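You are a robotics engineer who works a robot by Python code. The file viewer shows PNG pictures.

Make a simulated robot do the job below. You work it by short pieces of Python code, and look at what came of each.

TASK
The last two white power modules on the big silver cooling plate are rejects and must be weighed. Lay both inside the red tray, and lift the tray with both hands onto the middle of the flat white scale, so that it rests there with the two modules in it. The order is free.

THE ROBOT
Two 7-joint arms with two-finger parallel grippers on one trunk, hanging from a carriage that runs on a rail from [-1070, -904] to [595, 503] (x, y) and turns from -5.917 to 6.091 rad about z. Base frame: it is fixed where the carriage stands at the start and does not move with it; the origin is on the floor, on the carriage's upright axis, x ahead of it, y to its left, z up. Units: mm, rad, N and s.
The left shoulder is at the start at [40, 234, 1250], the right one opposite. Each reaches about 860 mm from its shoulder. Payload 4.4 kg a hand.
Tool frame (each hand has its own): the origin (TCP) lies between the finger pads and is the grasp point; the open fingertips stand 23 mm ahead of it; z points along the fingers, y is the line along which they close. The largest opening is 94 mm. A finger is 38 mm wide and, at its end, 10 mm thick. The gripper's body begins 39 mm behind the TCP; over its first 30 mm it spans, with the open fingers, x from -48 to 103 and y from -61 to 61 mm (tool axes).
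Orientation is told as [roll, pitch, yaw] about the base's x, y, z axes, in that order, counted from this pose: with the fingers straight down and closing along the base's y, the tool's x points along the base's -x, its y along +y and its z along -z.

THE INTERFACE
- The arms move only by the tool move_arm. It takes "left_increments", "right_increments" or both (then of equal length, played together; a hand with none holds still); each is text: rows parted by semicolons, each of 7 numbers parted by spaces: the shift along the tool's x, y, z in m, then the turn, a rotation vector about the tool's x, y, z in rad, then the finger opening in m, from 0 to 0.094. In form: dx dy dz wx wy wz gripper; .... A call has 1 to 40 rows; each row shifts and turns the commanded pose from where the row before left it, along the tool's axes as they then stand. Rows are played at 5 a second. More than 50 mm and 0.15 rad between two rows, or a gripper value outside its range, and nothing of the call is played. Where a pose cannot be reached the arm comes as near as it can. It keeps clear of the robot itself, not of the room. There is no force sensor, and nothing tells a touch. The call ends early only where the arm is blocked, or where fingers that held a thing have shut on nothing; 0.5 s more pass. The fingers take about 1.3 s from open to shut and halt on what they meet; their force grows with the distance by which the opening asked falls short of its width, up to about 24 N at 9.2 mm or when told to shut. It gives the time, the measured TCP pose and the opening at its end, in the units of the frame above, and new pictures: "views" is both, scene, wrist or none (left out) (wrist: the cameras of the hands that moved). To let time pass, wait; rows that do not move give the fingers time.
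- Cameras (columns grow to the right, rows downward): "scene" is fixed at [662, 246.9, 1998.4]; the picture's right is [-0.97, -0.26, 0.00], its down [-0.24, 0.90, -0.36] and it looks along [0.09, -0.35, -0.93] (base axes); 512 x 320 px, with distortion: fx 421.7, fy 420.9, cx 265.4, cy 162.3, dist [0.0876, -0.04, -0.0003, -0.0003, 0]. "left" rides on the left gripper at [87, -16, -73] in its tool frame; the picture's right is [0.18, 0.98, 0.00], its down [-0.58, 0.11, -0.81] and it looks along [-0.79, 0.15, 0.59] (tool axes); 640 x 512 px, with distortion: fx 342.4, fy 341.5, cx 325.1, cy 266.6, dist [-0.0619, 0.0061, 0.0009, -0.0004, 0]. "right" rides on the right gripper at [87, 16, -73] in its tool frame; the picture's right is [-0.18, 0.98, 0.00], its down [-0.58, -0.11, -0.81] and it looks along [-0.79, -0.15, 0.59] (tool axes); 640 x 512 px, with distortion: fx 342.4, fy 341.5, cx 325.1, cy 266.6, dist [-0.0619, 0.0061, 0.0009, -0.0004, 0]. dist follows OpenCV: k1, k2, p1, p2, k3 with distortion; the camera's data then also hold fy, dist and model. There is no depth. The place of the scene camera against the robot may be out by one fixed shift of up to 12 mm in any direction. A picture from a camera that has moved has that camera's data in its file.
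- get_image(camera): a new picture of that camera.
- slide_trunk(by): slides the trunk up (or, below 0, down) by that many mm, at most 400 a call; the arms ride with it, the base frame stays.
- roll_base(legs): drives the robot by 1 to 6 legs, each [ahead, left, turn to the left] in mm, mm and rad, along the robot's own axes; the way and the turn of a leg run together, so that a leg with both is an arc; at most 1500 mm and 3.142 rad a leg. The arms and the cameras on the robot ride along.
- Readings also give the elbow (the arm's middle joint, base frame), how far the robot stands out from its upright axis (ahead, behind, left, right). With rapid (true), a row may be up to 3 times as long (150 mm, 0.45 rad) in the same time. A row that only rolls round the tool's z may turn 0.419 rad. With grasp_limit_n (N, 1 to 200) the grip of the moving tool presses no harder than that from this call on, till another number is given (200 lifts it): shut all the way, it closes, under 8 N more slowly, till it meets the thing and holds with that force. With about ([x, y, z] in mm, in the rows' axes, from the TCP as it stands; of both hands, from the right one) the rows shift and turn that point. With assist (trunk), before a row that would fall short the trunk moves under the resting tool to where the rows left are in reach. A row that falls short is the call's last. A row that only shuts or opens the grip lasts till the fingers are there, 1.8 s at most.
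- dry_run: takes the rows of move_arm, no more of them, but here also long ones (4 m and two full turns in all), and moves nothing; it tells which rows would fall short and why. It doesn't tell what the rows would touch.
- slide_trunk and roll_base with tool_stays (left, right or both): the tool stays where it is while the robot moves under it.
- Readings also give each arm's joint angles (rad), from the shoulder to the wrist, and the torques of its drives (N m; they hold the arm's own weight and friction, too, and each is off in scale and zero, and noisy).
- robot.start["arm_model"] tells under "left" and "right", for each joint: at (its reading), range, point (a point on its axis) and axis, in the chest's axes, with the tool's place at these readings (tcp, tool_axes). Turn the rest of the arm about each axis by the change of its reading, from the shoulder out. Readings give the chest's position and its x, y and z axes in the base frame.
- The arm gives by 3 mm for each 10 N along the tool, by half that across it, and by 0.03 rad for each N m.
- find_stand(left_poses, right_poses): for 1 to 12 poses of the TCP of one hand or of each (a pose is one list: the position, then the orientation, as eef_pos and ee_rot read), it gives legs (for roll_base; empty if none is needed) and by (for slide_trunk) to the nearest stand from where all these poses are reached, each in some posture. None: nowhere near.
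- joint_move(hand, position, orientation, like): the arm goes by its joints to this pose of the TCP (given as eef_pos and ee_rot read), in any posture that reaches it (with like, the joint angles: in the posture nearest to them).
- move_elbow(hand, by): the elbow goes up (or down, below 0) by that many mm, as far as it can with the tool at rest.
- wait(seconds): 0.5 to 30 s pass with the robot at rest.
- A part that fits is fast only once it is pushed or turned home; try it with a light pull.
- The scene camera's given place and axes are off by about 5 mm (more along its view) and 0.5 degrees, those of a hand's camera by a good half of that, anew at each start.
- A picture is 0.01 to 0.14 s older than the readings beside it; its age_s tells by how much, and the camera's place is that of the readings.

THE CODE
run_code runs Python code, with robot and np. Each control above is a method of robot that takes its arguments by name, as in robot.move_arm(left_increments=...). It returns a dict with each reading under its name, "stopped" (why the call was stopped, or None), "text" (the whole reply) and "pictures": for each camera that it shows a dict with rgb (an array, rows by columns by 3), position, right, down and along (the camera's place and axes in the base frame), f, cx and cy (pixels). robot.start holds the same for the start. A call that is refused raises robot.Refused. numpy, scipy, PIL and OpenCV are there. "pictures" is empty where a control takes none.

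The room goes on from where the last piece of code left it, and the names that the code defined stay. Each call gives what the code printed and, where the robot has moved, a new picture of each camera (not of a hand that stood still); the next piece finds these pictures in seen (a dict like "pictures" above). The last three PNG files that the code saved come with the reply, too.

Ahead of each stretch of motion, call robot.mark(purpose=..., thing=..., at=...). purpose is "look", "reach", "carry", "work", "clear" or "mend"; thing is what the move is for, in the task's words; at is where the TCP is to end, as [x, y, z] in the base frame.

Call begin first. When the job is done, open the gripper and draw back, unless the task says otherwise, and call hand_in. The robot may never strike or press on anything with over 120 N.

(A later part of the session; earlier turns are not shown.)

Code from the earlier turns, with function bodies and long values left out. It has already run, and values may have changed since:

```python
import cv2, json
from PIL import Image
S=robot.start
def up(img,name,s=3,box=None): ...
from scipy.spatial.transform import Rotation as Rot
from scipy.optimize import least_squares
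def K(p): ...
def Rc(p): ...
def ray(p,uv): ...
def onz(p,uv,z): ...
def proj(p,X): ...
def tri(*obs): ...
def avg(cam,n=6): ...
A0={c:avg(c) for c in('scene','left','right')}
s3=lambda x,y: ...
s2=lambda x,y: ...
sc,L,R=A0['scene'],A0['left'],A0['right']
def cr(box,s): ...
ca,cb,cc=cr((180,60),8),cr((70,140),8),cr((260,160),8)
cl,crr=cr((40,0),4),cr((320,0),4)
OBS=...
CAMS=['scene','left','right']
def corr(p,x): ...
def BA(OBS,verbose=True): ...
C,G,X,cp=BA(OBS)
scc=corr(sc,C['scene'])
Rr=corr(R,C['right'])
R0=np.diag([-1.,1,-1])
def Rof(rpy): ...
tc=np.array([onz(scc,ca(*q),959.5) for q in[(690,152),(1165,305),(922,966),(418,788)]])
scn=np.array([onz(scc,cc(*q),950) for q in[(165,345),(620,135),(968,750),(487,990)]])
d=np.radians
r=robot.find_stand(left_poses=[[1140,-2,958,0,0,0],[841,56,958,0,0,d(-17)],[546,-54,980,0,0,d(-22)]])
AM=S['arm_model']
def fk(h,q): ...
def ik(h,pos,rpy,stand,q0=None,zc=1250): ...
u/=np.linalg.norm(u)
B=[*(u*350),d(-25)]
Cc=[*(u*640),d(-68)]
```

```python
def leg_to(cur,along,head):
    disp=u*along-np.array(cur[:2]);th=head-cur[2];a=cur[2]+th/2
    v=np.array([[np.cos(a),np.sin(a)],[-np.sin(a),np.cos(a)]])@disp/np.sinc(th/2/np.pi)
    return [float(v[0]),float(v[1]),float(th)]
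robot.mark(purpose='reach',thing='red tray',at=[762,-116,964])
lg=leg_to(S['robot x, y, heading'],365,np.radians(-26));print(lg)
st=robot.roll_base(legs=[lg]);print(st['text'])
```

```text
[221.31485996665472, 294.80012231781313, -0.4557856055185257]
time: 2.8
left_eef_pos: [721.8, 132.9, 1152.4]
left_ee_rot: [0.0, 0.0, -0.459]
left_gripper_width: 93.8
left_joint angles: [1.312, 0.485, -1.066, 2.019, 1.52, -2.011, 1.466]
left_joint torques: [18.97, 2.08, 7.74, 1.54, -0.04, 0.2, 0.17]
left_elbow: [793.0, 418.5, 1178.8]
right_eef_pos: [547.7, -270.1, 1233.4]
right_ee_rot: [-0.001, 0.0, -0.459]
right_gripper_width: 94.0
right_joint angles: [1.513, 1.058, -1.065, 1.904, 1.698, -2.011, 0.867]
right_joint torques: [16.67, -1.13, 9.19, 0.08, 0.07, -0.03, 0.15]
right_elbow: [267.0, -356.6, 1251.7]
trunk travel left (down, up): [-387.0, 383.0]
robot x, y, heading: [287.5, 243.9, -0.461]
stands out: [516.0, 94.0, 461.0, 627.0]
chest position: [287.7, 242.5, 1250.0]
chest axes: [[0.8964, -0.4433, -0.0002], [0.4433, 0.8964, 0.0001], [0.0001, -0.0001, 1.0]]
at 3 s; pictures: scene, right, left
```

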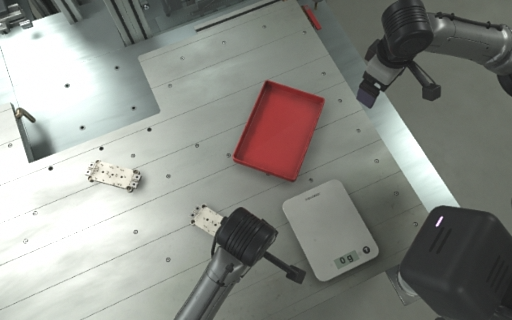

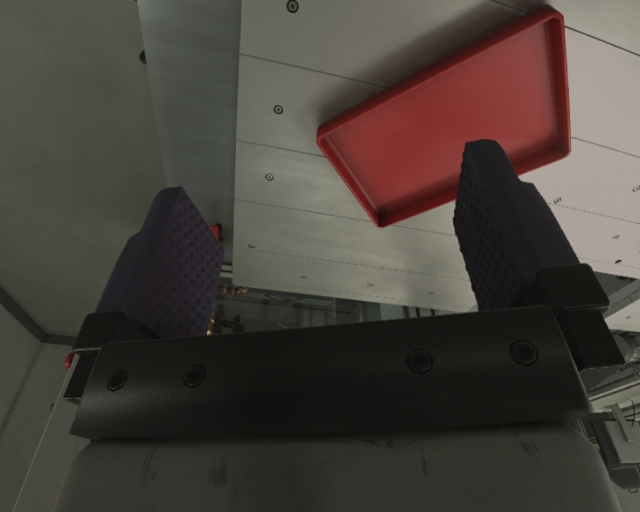

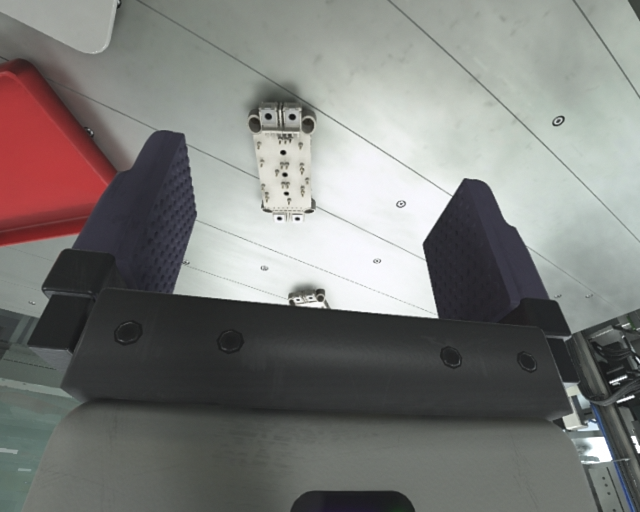

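```python
def avgc(c,n=4):
    p=avg(c,n);p['cam']=c;return p
L1,R1=avgc('left'),avgc('right')
up(L1['rgb'],'a.png',6,(220,85,420,315))
up(R1['rgb'],'b.png',4,(240,0,640,300))
def blob(p,uv,r=5):
    # centroid of dark mark
    g=p['rgb'].astype(float).mean(2);x,y=uv
    for _ in range(4):
        xi,yi=int(round(x)),int(round(y));yy,xx=np.mgrid[max(yi-r-2,0):min(yi+r+3,g.shape[0]),max(xi-r-2,0):min(xi+r+3,g.shape[1])]
        w=g[yy,xx];dd=np.hypot(xx-x,yy-y);bg=np.median(w[(dd>r)&(dd<r+2)]);k=np.clip(bg*.93-w,0,None)*(dd<=r)
        x,y=(k*xx).sum()/k.sum(),(k*yy).sum()/k.sum()
    return (x,y)
for n in X:
    print(n,proj(corr(L1,C['left']),X[n]).round(1),proj(corr(R1,C['right']),X[n]).round(1))
for q in[(504,779),(407,695),(505,528),(399,467),(591,436),(686,465),(447,388),(510,257),(547,174),(106,639),(77,723),(804,522)]:
    Y=onz(scc,s3(*q),932);print(q,Y.round(1),proj(corr(L1,C['left']),Y).round(1),proj(corr(R1,C['right']),Y).round(1))
```

```text
sA [[-32.4  14.4]] [[515.5 -26.4]]
sB [[-360.2  -52.1]] [[293.5   7. ]]
sC [[-240.5   87.3]] [[279.  109.7]]
sD [[-187.3  162.6]] [[270.2 177.2]]
sE [[-57.  278.1]] [[303.7 276.2]]
sF [[ 33.4 302. ]] [[370.7 284.7]]
d1 [[   5.4 -474. ]] [[ 1490.2 -1315.9]]
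d2 [[ -890.8 -1847.3]] [[ 1446.6 -1732.7]]
d3 [[-2754.9 -5808.7]] [[ 3379.1 -5233.8]]
d4 [[ -67.8 -806.2]] [[ 3071.8 -3536.4]]
sp [[  68.1 -170.4]] [[ 791.2 -293.4]]
T [[ -5875.4 -10116.2]] [[ 2202.3 -3569.7]]
logo [[-20.4 -25.2]] [[582.2 -79.7]]
t1 [[269.  118.4]] [[770.8  -1.6]]
t2 [[293.1 118.7]] [[797.7  -9.3]]
t3 [[279.8 218.9]] [[707.5 117.5]]
t4 [[297.9 219.2]] [[727.1 113. ]]
h1 [[283.8 153.8]] [[761.2  36.2]]
h3 [[286.9 194.3]] [[734.2  84.9]]
(504, 779) [930.3 166.3 932. ] [[401.8 205.2]] [[840.9  69.1]]
(407, 695) [1032.7  121.2  932. ] [[377.1 261.7]] [[767.8 151.2]]
(505, 528) [1005.   -40.6  932. ] [[264.7 268.4]] [[636.4 189.3]]
(399, 467) [1116.3  -71.3  932. ] [[274.5 307. ]] [[615.8 237.3]]
(591, 436) [ 959.8 -145.3  932. ] [[185.8 262.1]] [[557. 201.]]
(686, 465) [ 867.6 -140.3  932. ] [[146.7 218.8]] [[550.2 157.6]]
(447, 388) [1103.  -156.8  932. ] [[227.  309.6]] [[561.9 251.7]]
(510, 257) [1094.  -304.3  932. ] [[154.8 317.1]] [[479.4 277.4]]
(547, 174) [1090.3 -403.4  932. ] [[111.7 322.2]] [[431.3 292.7]]
(106, 639) [1292.7  139.3  932. ] [[405.4 334.8]] [[743.7 244.4]]
(77, 723) [1282.8  209.9  932. ] [[441.3 328.5]] [[793.4 226.6]]
(804, 522) [ 749.7 -114.9  932. ] [[ 90.1 133.3]] [[555.4  71.9]]
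at 3 s; pictures: a.png, b.png
```

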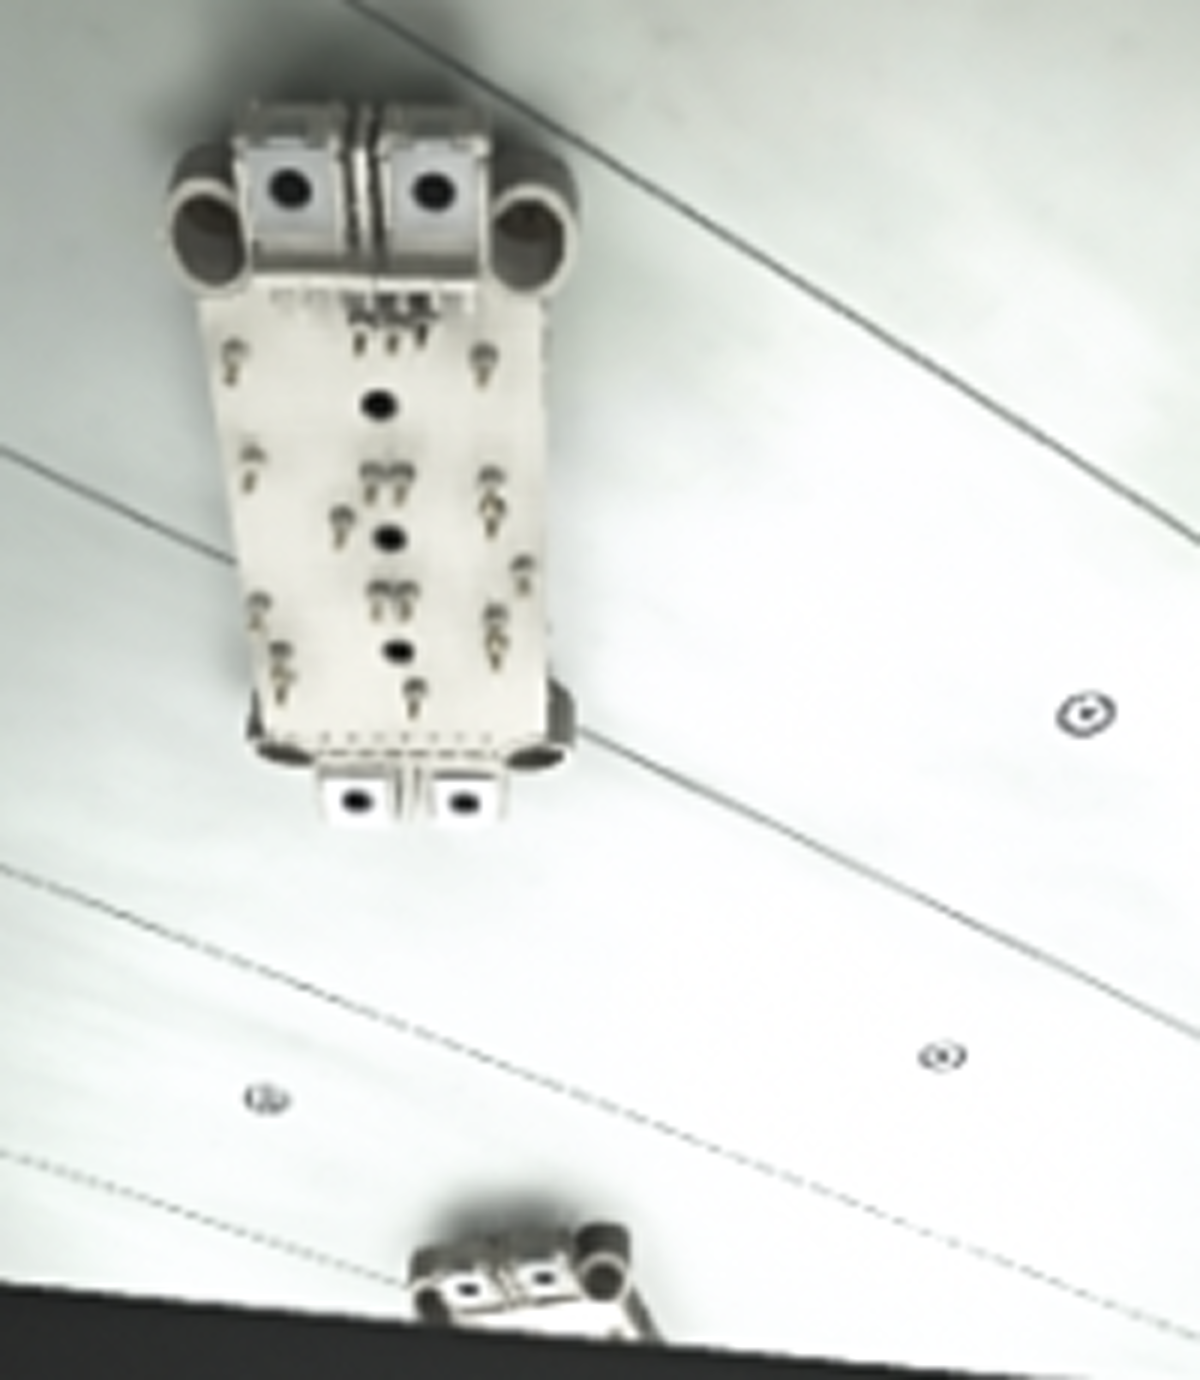

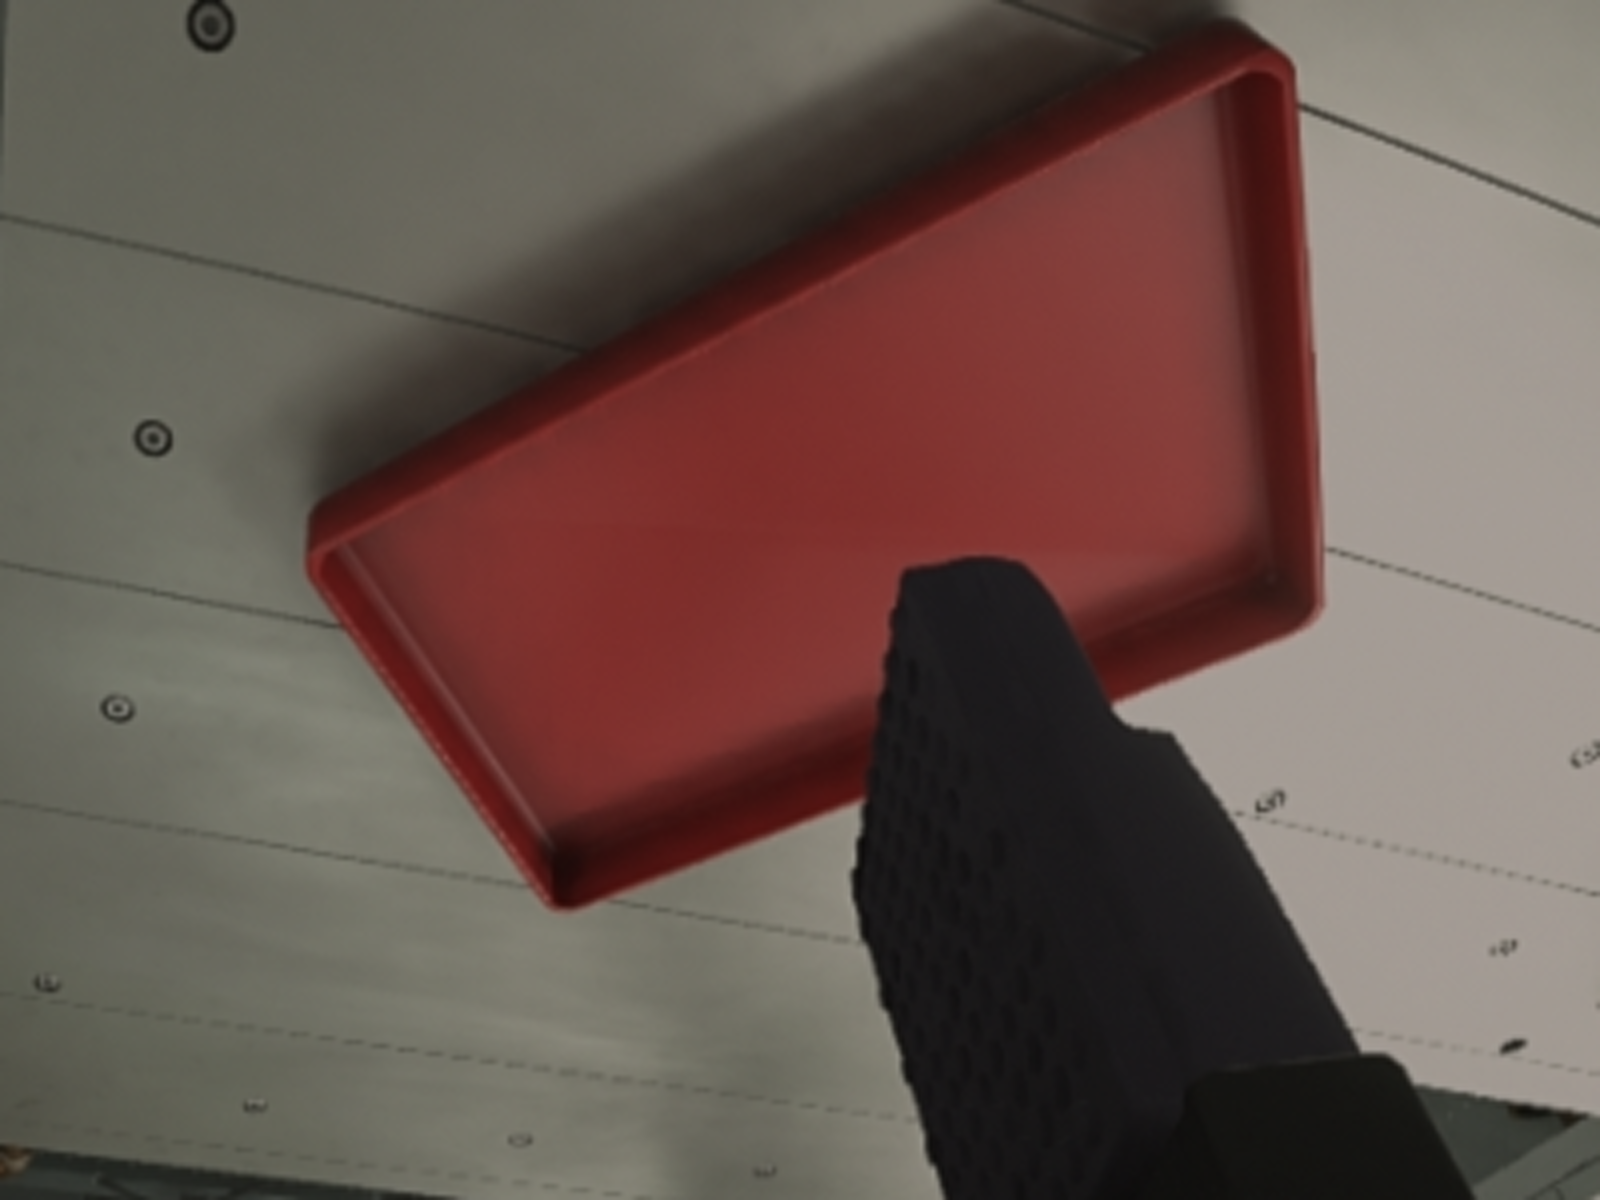

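```python
c1,c2=cr((220,85),6),cr((240,0),4)
def add(n,p,uv,g=None):
    OBS.setdefault(n,(g,[]))[1].append((p,uv))
for n,q in dict(t1=(290,189),t2=(433,191),t3=(357,801),t4=(464,803),h1=(379,405),h3=(398,651)).items(): add(n,L1,c1(*q))
add('h2',sc,cb(1164,678),'top');add('h2',L1,c1(389,538))
add('u1',sc,cb(536,296),'term');add('u1',L1,c1(469,1289))
add('u2',sc,cb(511,354),'term');add('u2',L1,c1(544,1278))
for n,q in dict(sB=(210,25),sC=(153,438),sD=(117,708),sE=(255,1105),sF=(520,1139)).items(): add(n,R1,c2(*q))
add('sG',sc,cb(525,735),'plate');add('sG',L1,c1(942,1056))
add('sH',sc,s3(504,779),'plate');add('sH',L1,c1(1086,714))
add('sI',sc,cb(786,289),'plate');add('sI',L1,c1(266,1098))
add('sJ',sc,cb(1016,45),'plate');add('sJ',R1,c2(1270,801))
add('sK',sc,cb(504,125),'plate');add('sK',R1,c2(1504,947))
add('sL',sc,s3(447,388),'plate');add('sL',R1,c2(1513,1045)) ; OBS.pop('sL')
add('sM',sc,cb(251,68),'plate');add('sM',R1,c2(1513,1045))
C,G,X,cp=BA(OBS)
scc=cp[id(sc)]
from scipy.spatial import ConvexHull
def rrect(cx,cy,th,a,b,r,z,n=8):
    P=[]
    for k,(sx,sy) in enumerate([(1,1),(-1,1),(-1,-1),(1,-1)]):
        for t in np.linspace(0,np.pi/2,n)+k*np.pi/2: P.append([sx*(a-r)+r*np.cos(t),sy*(b-r)+r*np.sin(t)])
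    P=np.array(P)@np.array([[np.cos(th),np.sin(th)],[-np.sin(th),np.cos(th)]])+[cx,cy]
    return np.c_[P,np.full(len(P),z)]
def rededge(p,minbg=38):
    im=cv2.resize(p['rgb'],None,fx=4,fy=4,interpolation=cv2.INTER_CUBIC).astype(float)
    m=((im[...,0]-im[...,1])>0.3*im[...,0])&(im[...,0]>25)
    cs,_=cv2.findContours(m.astype(np.uint8),cv2.RETR_EXTERNAL,cv2.CHAIN_APPROX_NONE);c=max(cs,key=cv2.contourArea)[:,0].astype(float)
    from scipy.ndimage import map_coordinates
    out=[]
    for i in range(0,len(c),10):
        t=c[(i+8)%len(c)]-c[i-8];t/=np.linalg.norm(t)+1e-9;n=np.array([-t[1],t[0]])
        s=np.arange(-10,11);q=c[i]+s[:,None]*n
        if q.min()<0 or q[:,0].max()>im.shape[1]-1 or q[:,1].max()>im.shape[0]-1: continue
        g=map_coordinates(im[...,1],q.T[::-1],order=1);b=map_coordinates(im[...,2],q.T[::-1],order=1)
        if g[-1]<minbg or g[-1]-g[2]<15 or b[-1]>g[-1]*1.08: continue
        h=(g[-2]+g[2])/2;k=np.argmax(g[2:]>h)+2
        out.append((c[i]+n*(s[k-1]+(h-g[k-1])/(g[k]-g[k-1]))+.5)/4-.5)
    return np.array(out)
def hulld(P,E):
    e=ConvexHull(P).equations;return (E@e[:,:2].T+e[:,2]).max(1)
def traypts(x,z0): return np.r_[rrect(*x[:6],z0+x[6]),rrect(x[0],x[1],x[2],x[3]-x[7],x[4]-x[7],x[5],z0)]
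views=[(cp[id(p)],rededge(p)) for p in(sc,R,R1,L1)]
f=lambda x:np.concatenate([hulld(proj(p,traypts(x,G['plate'])),E) for p,E in views])
s=least_squares(f,[750.5,-244.4,np.radians(-5.4),88,130,10,28,1],loss='cauchy',f_scale=.4);TR=s.x;print(TR,np.degrees(TR[2]),np.median(abs(s.fun)),[len(E) for p,E in views])
Lc=cp[id(L1)]
print('module sides',[onz(Lc,c1(*q),G['top']) for q in[(198,305),(548,305),(255,690),(548,680)]])
```

```text
sA [ 633.7 -126.7  933.3] [0.32, 0.1, 0.26]
sB [ 539.6 -301.8  933.3] [0.23, 0.24, 0.01]
sC [ 606.9 -381.9  933.3] [0.06, 0.06, 0.12]
sD [ 671.4 -458.2  933.3] [0.09, 0.2, 0.22]
sE [ 881.9 -573.3  933.3] [0.1, 0.09, 0.24]
sF [ 984.4 -486.3  933.2] [0.32, 0.22, 0.32]
d1 [536.5  65.7 951.6] [0.25, 0.25]
d2 [491.1  27.4 951.5] [0.14, 0.11]
d3 [476.2  45.3 951.5] [0.05, 0.04]
d4 [521.1  83.5 951.5] [0.15, 0.17]
sp [589.2  29.6 951.5] [0.11, 0.15]
T [464.4  20.1 953.2] [0.06, 0.05]
logo [619.7 -77.7 951.5] [0.09, 0.15]
t1 [775.5  65.3 950. ] [0.11, 0.11, 0.34, 0.21]
t2 [781.5  85.2 950.1] [0.13, 0.14, 0.08]
t3 [895.3  28.  950.1] [0.08, 0.27, 0.15]
t4 [901.3  47.8 950.2] [0.12, 0.38, 0.15]
h1 [813.2  64.6 950.3] [0.09, 0.1, 0.03]
h3 [862.   49.2 950.3] [0.03, 0.06, 0.03]
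h2 [838.2  56.7 950.3] [0.02, 0.03]
u1 [1073.   -11.6  950.1] [0.08, 0.23]
u2 [1073.3    9.   950.1] [0.04, 0.11]
sG [1028.7  121.6  933.3] [0.05, 0.11]
sH [926.7 165.8 933.3] [0.15, 0.22]
sI [1001.4  -39.5  933.3] [0.05, 0.09]
sJ [ 956.4 -143.   933.3] [0.05, 0.07]
sK [1112.1  -70.1  933.3] [0.13, 0.18]
sM [1200.7  -68.1  933.3] [0.03, 0.11]
[[ 3.974 10.796  1.533  0.001  0.001  0.   ]
 [-0.226  1.837 -0.194 -0.001  0.001 -0.002]
 [ 0.32  -1.367  0.174  0.002  0.002  0.003]] {'plate': np.float64(933.2716401003502), 'scale': np.float64(951.5199465114767), 'term': np.float64(950.1046341991653), 'top': np.float64(950.2676374246182)} [2.525 2.45  2.63  2.666] 8.230033381764246
[ 747.873 -242.095   -0.093   90.521  130.177   10.391   26.246    4.657] -5.3318071207618845 0.2807521799915662 [110, 151, 185, 84]
module sides [array([788.945,  44.771, 950.268]), array([803.486,  95.526, 950.268]), array([863.62 ,  21.067, 950.268]), array([875.716,  72.708, 950.268])]
at 3 s; pictures: none, as the robot has not moved
```

```python
from scipy.spatial.transform import Slerp
def fillet(W,rad):
    W=[np.array(w,float) for w in W];P=[W[0]]
    for i in range(1,len(W)-1):
        a,b,c=W[i-1],W[i],W[i+1];la,lc=np.linalg.norm(a-b),np.linalg.norm(c-b)
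        p=b+(a-b)/la*min(rad,la*(.9 if i==1 else .5));q=b+(c-b)/lc*min(rad,lc*(.9 if i==len(W)-2 else .5))
        P+=[(1-t)**2*p+2*t*(1-t)*b+t*t*q for t in np.linspace(0,1,15)]
    P=np.array(P+[W[-1]]);s=np.r_[0,np.cumsum(np.linalg.norm(np.diff(P,axis=0),axis=1)+1e-9)]
    return P,s
def prof(n):
    t=np.arange(1,n+1)/n;return t*t*(3-2*t)
def path(W,Ra,Rb,g0,g1,n,rad=50,rot=(0,1)):
    P,s=fillet(W,rad);f=prof(n);sl=Slerp([0,1],Rot.from_matrix([Ra,Rb]))
    return [(np.array([np.interp(k*s[-1],s,P[:,j]) for j in range(3)]),sl(np.clip((k-rot[0])/(rot[1]-rot[0]),0,1)).as_matrix(),g1 if abs(g1-g0)<30 else g0+(g1-g0)*min(1,(i+1)/min(n,6))) for i,k in enumerate(f)]
def rows(p,Rm,T):
    out=[]
    for q,Q,g in T:
        out.append(' '.join('%.6f'%v for v in np.r_[Rm.T@(q-p)/1000,Rot.from_matrix(Rm.T@Q).as_rotvec(),g/1000]));p,Rm=q,Q
    return '; '.join(out)
def cur(h): return np.array(st[h+'_eef_pos'],float),Rof(st[h+'_ee_rot'])
def show():
    print('t',st['time'],'stopped',st['stopped'],'chest',st['chest position'])
    for h in('left','right'): print(h,st[h+'_eef_pos'],st[h+'_ee_rot'],st[h+'_gripper_width'],st[h+'_joint angles'],st[h+'_joint torques'],st[h+'_elbow'])
th=TR[2];ey=np.array([-np.sin(th),np.cos(th),0]);tcen=np.array([TR[0],TR[1],0]);Z=np.array([0,0,1.])
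GL,GR=tcen+128*ey,tcen-128*ey
pl,Rl=cur('left');pr,Rr_=cur('right');Rt=Rof([0,0,th])
kw=dict(left_increments=rows(pl,Rl,path([pl,GL+1050*Z,GL+1010*Z],Rl,Rt,94,40,13)),right_increments=rows(pr,Rr_,path([pr,GR+1050*Z,GR+1010*Z],Rr_,Rt,94,40,13)))
print(robot.dry_run(**{k:v+'; 0 0 0.045 0 0 0 0.04' for k,v in kw.items()})['text'])
```

```text
every row is in reach
at 3 s; pictures: scene
```

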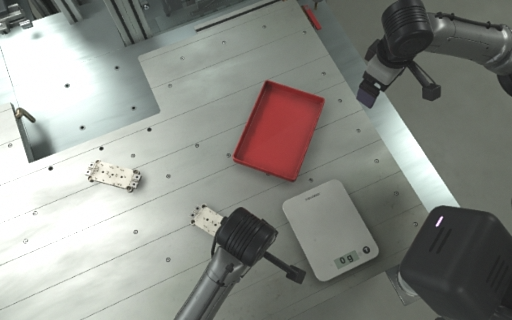

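```python
robot.mark(purpose='reach',thing='red tray',at=[float(v) for v in GL+965*Z])
st=robot.move_arm(**kw);show()
```

```text
t 5.9 stopped None chest [287.8, 243.0, 1249.6]
left [758.5, -116.0, 1009.0] [0.004, 0.002, -0.096] 40.3 [1.377, -0.119, -1.471, 0.969, 1.344, -1.566, 1.438] [23.54, -0.23, 7.16, 3.6, -0.15, 0.11, 0.18] [719.0, 208.0, 1181.9]
right [737.0, -367.7, 1010.0] [0.001, 0.001, -0.095] 40.2 [1.368, 0.623, -1.388, 0.972, 1.4, -1.532, -0.026] [25.47, 0.67, 8.49, 1.19, -0.05, 0.05, 0.18] [416.7, -297.9, 1187.9]
at 6 s; pictures: scene, right, left
```

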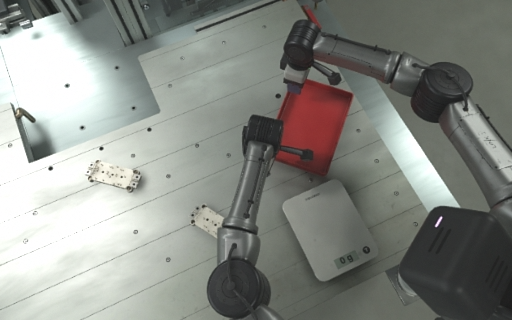

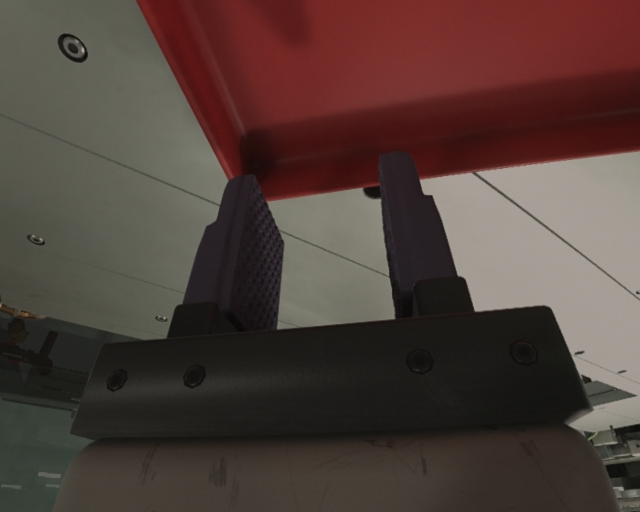

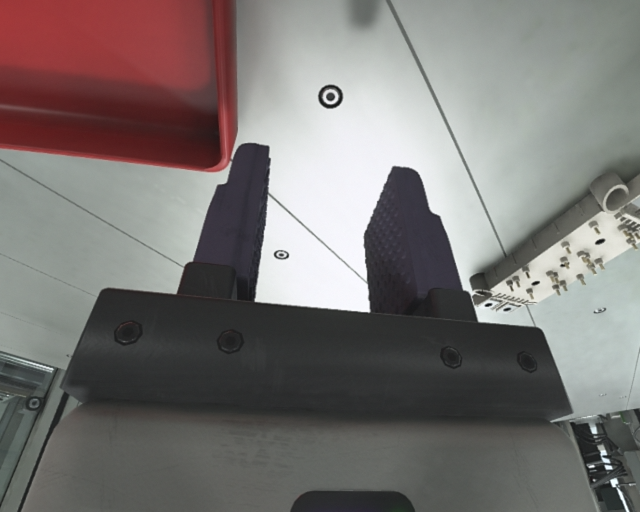

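```python
L2,R2,sc2=avgc('left'),avgc('right'),avgc('scene')
print(L2['position'],R2['position'])
for n in X:
    if n[0] in 'sth': print(n,proj(corr(L2,C['left']),X[n]).round(1),proj(corr(R2,C['right']),X[n]).round(1))
for q in[(686,465),(804,522)]:
    Y=onz(scc,s3(*q),933.3);print(q,Y.round(1),proj(corr(L2,C['left']),Y).round(1))
print(blob(L2,(330,96),15),blob(L2,(281,255),9),blob(R2,(72,47),19),blob(R2,(36,240),11),blob(R2,(161,319),7),blob(L2,(599,310),8),blob(L2,(600,241),6))
up(sc2['rgb'],'a.png',6,(230,40,400,220))
up(L2['rgb'],'b.png',2);up((np.clip(R2['rgb']*1.6,0,255)).astype(np.uint8),'c.png',2)
```

```text
[ 669.7 -124.1 1083.6] [ 651.6 -343.6 1085.5]
sA [[ 325.3 -424.3]] [[ 89543.6 -73236.7]]
sB [[ 84075.8 105182.4]] [[-5.420e+06  1.239e+08]]
sC [[-1472421.5 -1007458.8]] [[ 100.6 -356.8]]
sD [[-7716.7 -3053.5]] [[66.  45.5]]
sE [[-273.7  242.3]] [[158.  318.3]]
sF [[-63.7 311.5]] [[283.6 350. ]]
sp [[ 71275.2 -65355. ]] [[-46582.2  28340.3]]
t1 [[648.7 198.4]] [[ 6162.4 -1160.3]]
t2 [[669.1 209. ]] [[ 7511.1 -1407.7]]
t3 [[488.2 304.8]] [[975.9 221.6]]
t4 [[507.2 309.4]] [[1008.5  222. ]]
h1 [[600.9 242.2]] [[2145.   -75.5]]
h3 [[536.  283.4]] [[1165.9  167.1]]
h2 [[565.4 264.9]] [[1428.1   98.8]]
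sG [[505.4 351.5]] [[897.3 285.1]]
sH [[600.3 310.6]] [[1258.4  188.5]]
sI [[376.7 338.5]] [[735.7 296.8]]
sJ [[277.3 314.7]] [[641.8 289.4]]
sK [[336.1 372.8]] [[649.2 347. ]]
sM [[330.8 392.1]] [[621.5 371.3]]
(686, 465) [ 864.6 -138.9  933.3] [[279.9 254.1]]
(804, 522) [ 747.4 -113.7  933.3] [[332.1  97.2]]
(np.float64(330.07930811304914), np.float64(96.24702278776687)) (np.float64(280.7376681547029), np.float64(254.60345635153683)) (np.float64(71.56612343277963), np.float64(48.0170055825509)) (np.float64(35.33432986348738), np.float64(240.56290746677237)) (np.float64(160.58499249539489), np.float64(318.9629431696723)) (np.float64(599.8754799438115), np.float64(310.6050257530826)) (np.float64(599.6567395123608), np.float64(241.18513700140238))
at 6 s; pictures: a.png, b.png, c.png
```

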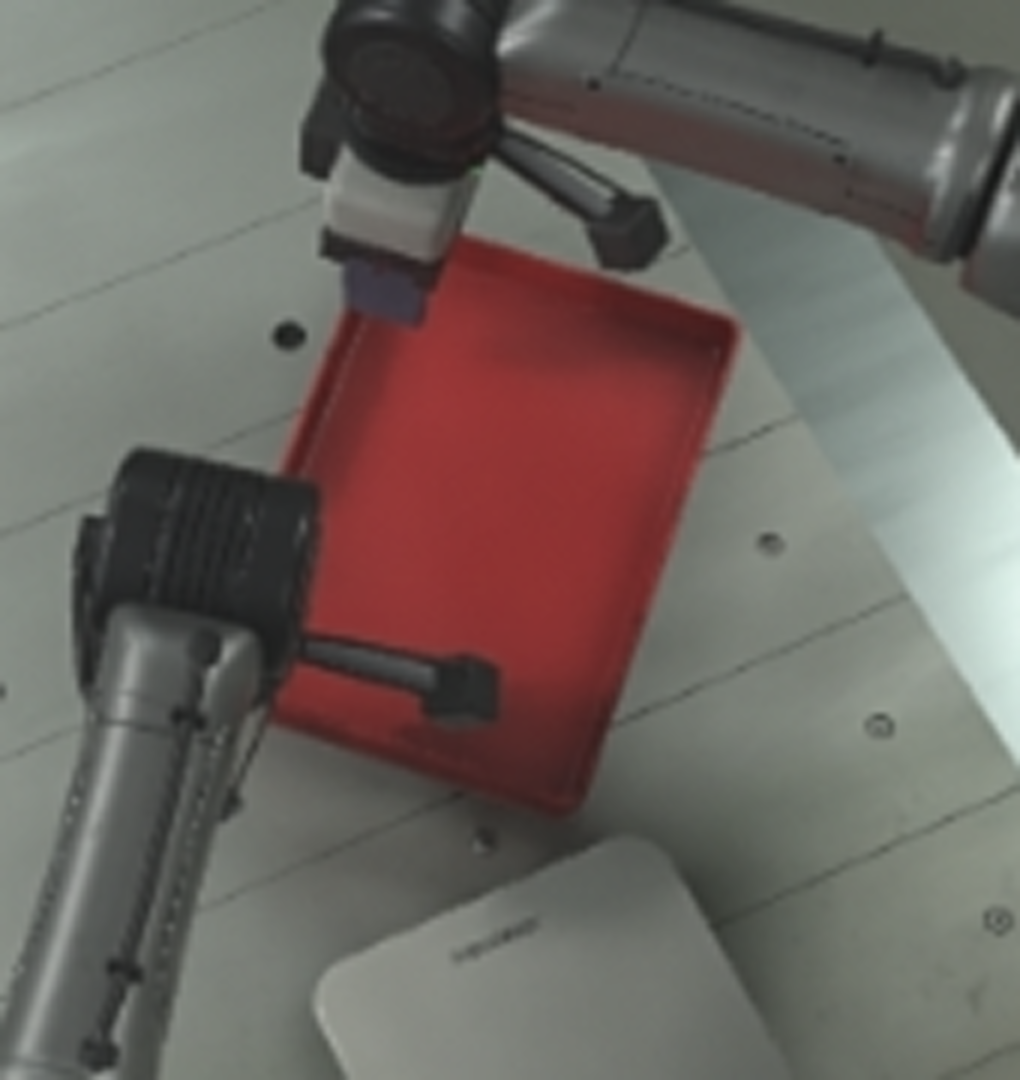

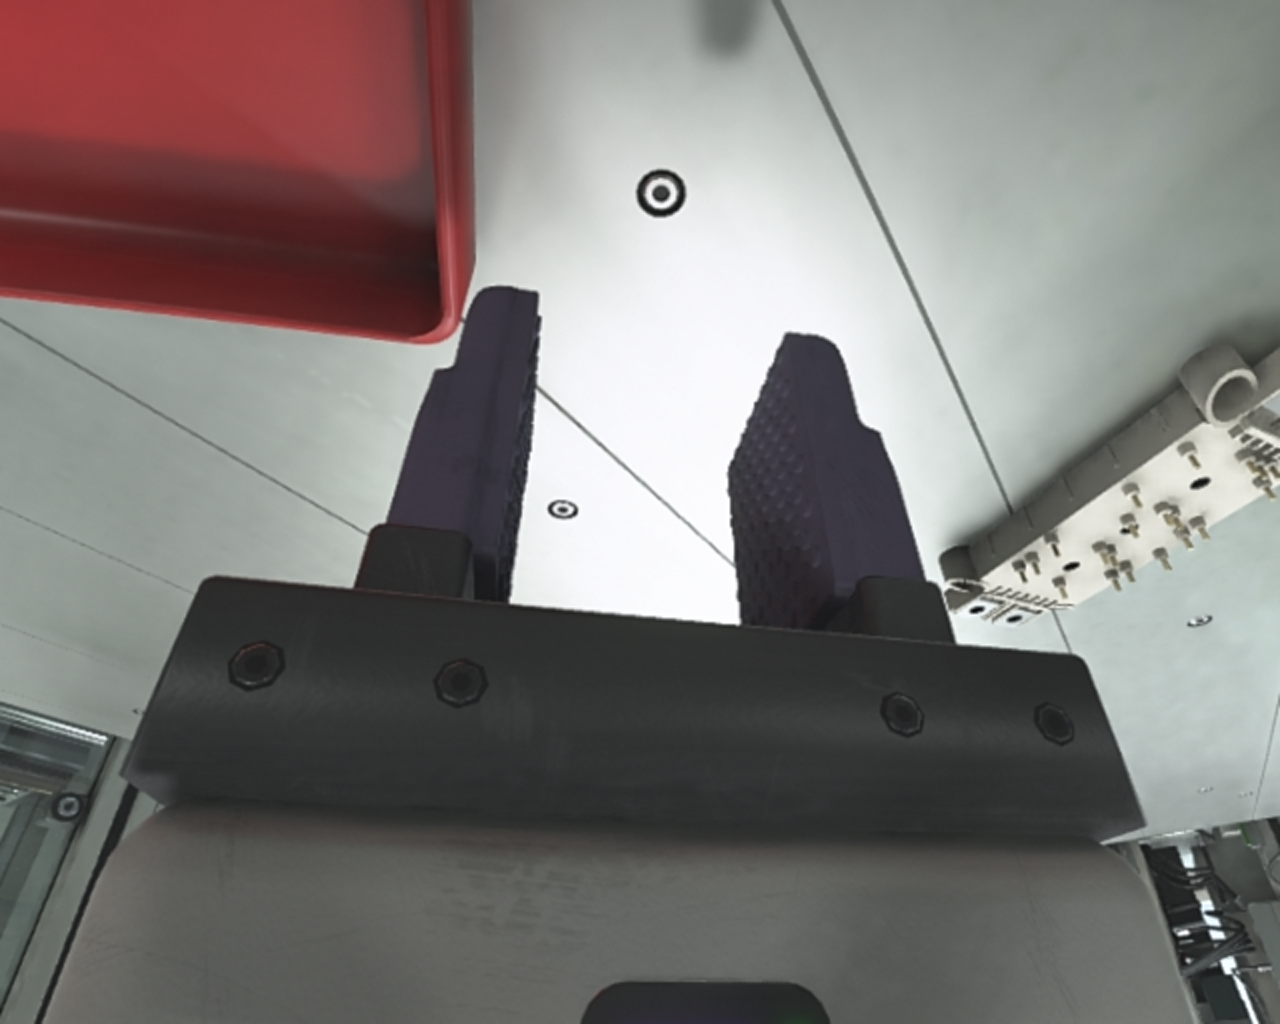

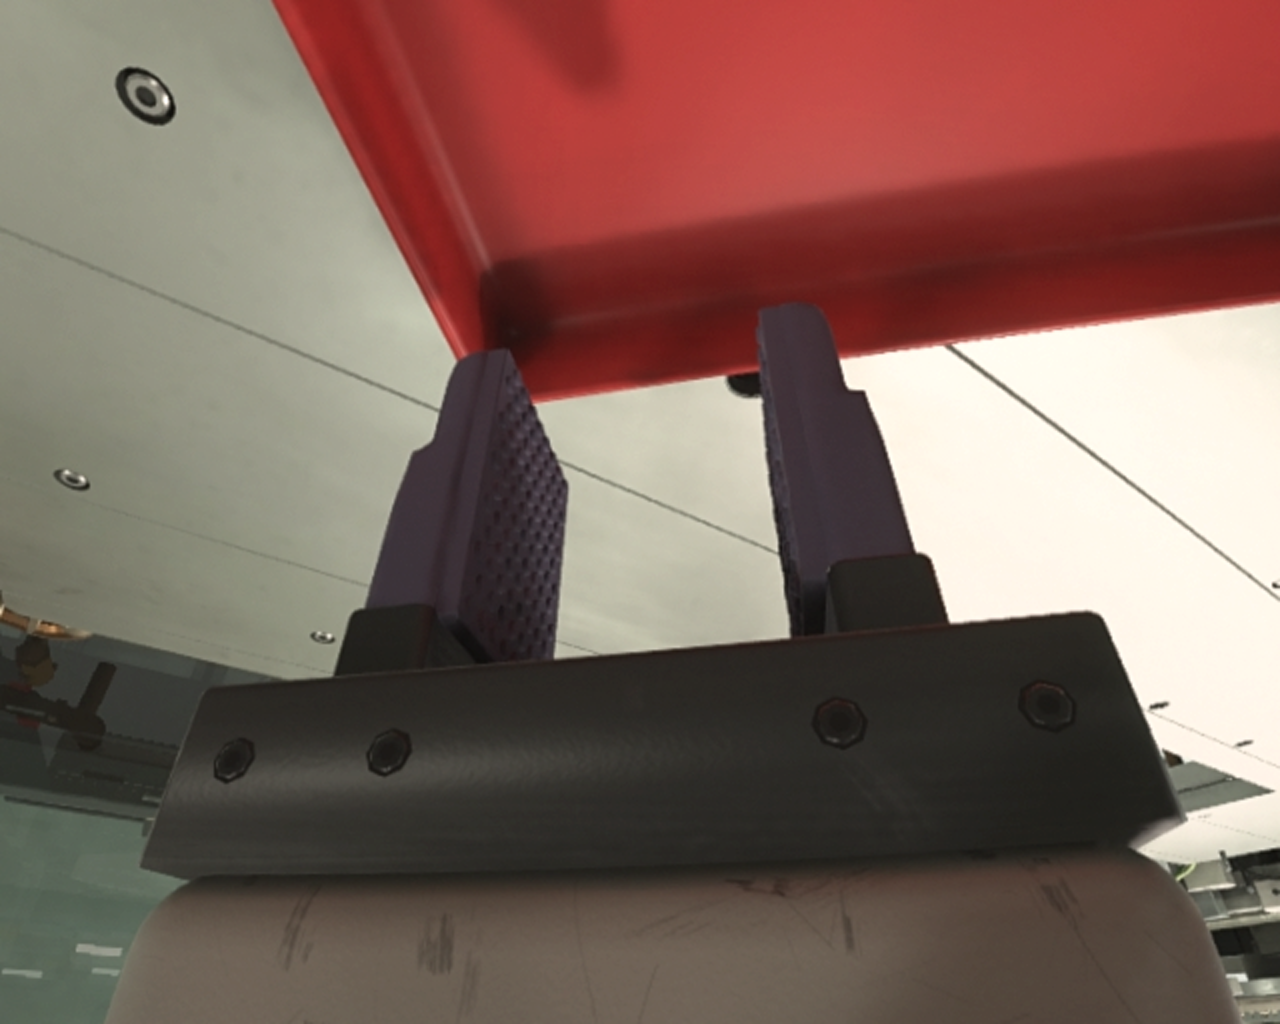

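```python
add('sD',R2,s2(145.5,96));add('sE',R2,s2(322,637))
add('sN',sc,s3(913,97),'plate');add('sN',R1,c2(47,984));add('sN',R2,s2(71.5,479))
add('sO',sc,cb(1270,122),'plate');add('sO',L2,s2(562.5,509))
add('sH',L2,s2(1199,621));add('h1',L2,s2(1200,483));add('h3',L2,s2(1071,566));add('t3',L2,s2(977,610));add('t4',L2,s2(1015,618.5))
add('sM',R2,s2(1244,743))
C,G,X,cp=BA(OBS)
scc=cp[id(sc)]
views0=[(cp[id(p)],rededge(p)) for p in(sc,R,R1,L1)]
views1=[(corr(sc2,C['scene']),rededge(sc2,60)),(cp[id(L2)],rededge(L2,60)),(cp[id(R2)],rededge(R2,60))]
def f(x):
    return np.concatenate([hulld(proj(p,traypts(x,G['plate'])),E) for p,E in views0]+[hulld(nproj(p,traypts(np.r_[x[8:11],x[3:8]],G['plate'])),En) for p,En in v1n])
def nproj(p,Y):
    Y=(Y-p['position'])@Rc(p);Y=Y[Y[:,2]>1];return Y[:,:2]/Y[:,2:]*p['f']
def und(p,E): return cv2.undistortPoints(E[:,None].astype(float),K(p),p['dist'])[:,0]*p['f']
v1n=[(p,und(p,E)) for p,E in views1]
s=least_squares(f,np.r_[TR,685,-275,TR[2]],loss='cauchy',f_scale=3)
s=least_squares(f,s.x,loss='cauchy',f_scale=.5);print(s.x,np.degrees(s.x[[2,10]]),np.median(abs(s.fun)))
TR2=np.r_[s.x[8:11],s.x[3:8]]
for i,(p,E) in enumerate(views1):
    k=3 if i==0 else 2
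    im=cv2.resize(p['rgb'],None,fx=k,fy=k,interpolation=cv2.INTER_CUBIC)
    T=traypts(TR2,G['plate'])
    for ring in(T[:32],T[32:]):
        D=np.concatenate([np.linspace(ring[j-1],ring[j],30 if j%8==0 else 1) for j in range(32)])
        Y=(D-p['position'])@Rc(p);D=D[(np.hypot(Y[:,0],Y[:,1])<1.4*Y[:,2])]
        for q in proj(p,D): cv2.circle(im,tuple(int(round(v)) for v in (q+.5)*k-.5),1,(0,255,255),-1)
    Image.fromarray(im).save('abc'[i]+'.png')
```

```text
sA [ 633.6 -125.8  932.1] [0.35, 0.15, 0.26]
sB [ 539.6 -301.7  932.2] [0.21, 0.25, 0.02]
sC [ 607.2 -381.9  932.1] [0.05, 0.04, 0.09]
sD [ 672.  -458.2  932.1] [0.07, 0.18, 0.3, 0.05]
sE [ 883.4 -573.2  932.1] [0.17, 0.2, 0.16, 0.15]
sF [ 985.8 -485.9  932.1] [0.32, 0.22, 0.31]
d1 [536.   66.9 950.7] [0.26, 0.26]
d2 [490.5  28.4 950.6] [0.14, 0.11]
d3 [475.5  46.4 950.6] [0.05, 0.04]
d4 [520.5  84.7 950.6] [0.16, 0.19]
sp [588.8  30.8 950.6] [0.11, 0.15]
T [463.8  21.1 952.3] [0.06, 0.05]
logo [619.5 -76.8 950.6] [0.13, 0.21]
t1 [775.5  66.9 949.1] [0.1, 0.13, 0.35, 0.23]
t2 [781.4  86.8 949.2] [0.15, 0.16, 0.09]
t3 [895.6  29.7 949.2] [0.06, 0.37, 0.04, 0.19]
t4 [901.5  49.6 949.3] [0.12, 0.29, 0.17, 0.09]
h1 [813.3  66.1 949. ] [0.12, 0.26, 0.16, 0.23]
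h3 [862.3  50.8 949. ] [0.03, 0.13, 0.07, 0.05]
h2 [838.5  58.2 949. ] [0.01, 0.01]
u1 [1073.8   -9.8  949.2] [0.04, 0.13]
u2 [1074.1   10.9  949.2] [0.01, 0.03]
sG [1029.4  123.7  932.1] [0.03, 0.06]
sH [927.2 167.7 932.1] [0.18, 0.16, 0.14]
sI [1002.2  -37.9  932.1] [0.07, 0.13]
sJ [ 957.2 -141.7  932.1] [0.07, 0.09]
sK [1113.2  -68.3  932.1] [0.14, 0.22]
sM [1202.2  -66.3  932.1] [0.03, 0.09, 0.08]
sN [ 760.  -585.4  932.1] [0.08, 0.22, 0.04]
sO [ 865.3 -137.3  932.1] [0.05, 0.05]
[[ 4.075 12.212 -0.671  0.001  0.001 -0.001]
 [ 0.461  1.449 -0.693 -0.001  0.002 -0.001]
 [-0.113 -1.635 -0.317  0.003  0.003  0.002]] {'plate': np.float64(932.0988968785435), 'scale': np.float64(950.6047596861387), 'term': np.float64(949.1998742645831), 'top': np.float64(948.9943849371555)} [1.874 1.938 1.896 1.867] 10.711405673211427
Traceback (most recent call last):
  File "code12", line 17, in <module>
    s=least_squares(f,np.r_[TR,685,-275,TR[2]],loss='cauchy',f_scale=3)
  File "code12", line 12, in f
    return np.concatenate([hulld(proj(p,traypts(x,G['plate'])),E) for p,E in views0]+[hulld(nproj(p,traypts(np.r_[x[8:11],x[3:8]],G['plate'])),En) for p,En in v1n])
                                                                                      ~~~~~^^^^^^^^^^^^^^^^^^^^^^^^^^^^^^^^^^^^^^^^^^^^^^^^^^^^^^^
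  File "code8", line 42, in hulld
    e=ConvexHull(P).equations;return (E@e[:,:2].T+e[:,2]).max(1)
      ~~~~~~~~~~^^^
ValueError: No points given
at 6 s; pictures: none, as the robot has not moved
```

```python
x0=np.r_[TR,685,-275,TR[2]];w=np.array([10,10,.1,8,8,5,6,6,40,40,.3])
s=least_squares(f,x0,loss='cauchy',f_scale=5,bounds=(x0-w,x0+w),x_scale=w)
s=least_squares(f,s.x,loss='cauchy',f_scale=.5,bounds=(x0-w,x0+w),x_scale=w);print(s.x,np.degrees(s.x[[2,10]]),np.median(abs(s.fun)))
TR2=np.r_[s.x[8:11],s.x[3:8]]
def draw(p,rings,name,k):
    im=cv2.resize(p['rgb'],None,fx=k,fy=k,interpolation=cv2.INTER_CUBIC)
    for ring in rings:
        D=np.concatenate([np.linspace(ring[j-1],ring[j],30 if j%8==0 else 1) for j in range(32)])
        Y=(D-p['position'])@Rc(p);D=D[(np.hypot(Y[:,0],Y[:,1])<1.4*Y[:,2])]
        if len(D):
            for q in proj(p,D): cv2.circle(im,tuple(int(round(v)) for v in (q+.5)*k-.5),1,(0,255,255),-1)
    Image.fromarray(im).save(name)
T=traypts(TR2,G['plate'])
for i,(p,E) in enumerate(views1): draw(p,(T[:32],T[32:]),'abc'[i]+'.png',3 if i==0 else 2)
```

```text
[ 748.323 -241.594   -0.091   89.641  130.362   11.627   27.214    3.412  673.199 -278.008   -0.082] [-5.217 -4.705] 0.3493579888812235
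at 6 s; pictures: a.png, b.png, c.png
```

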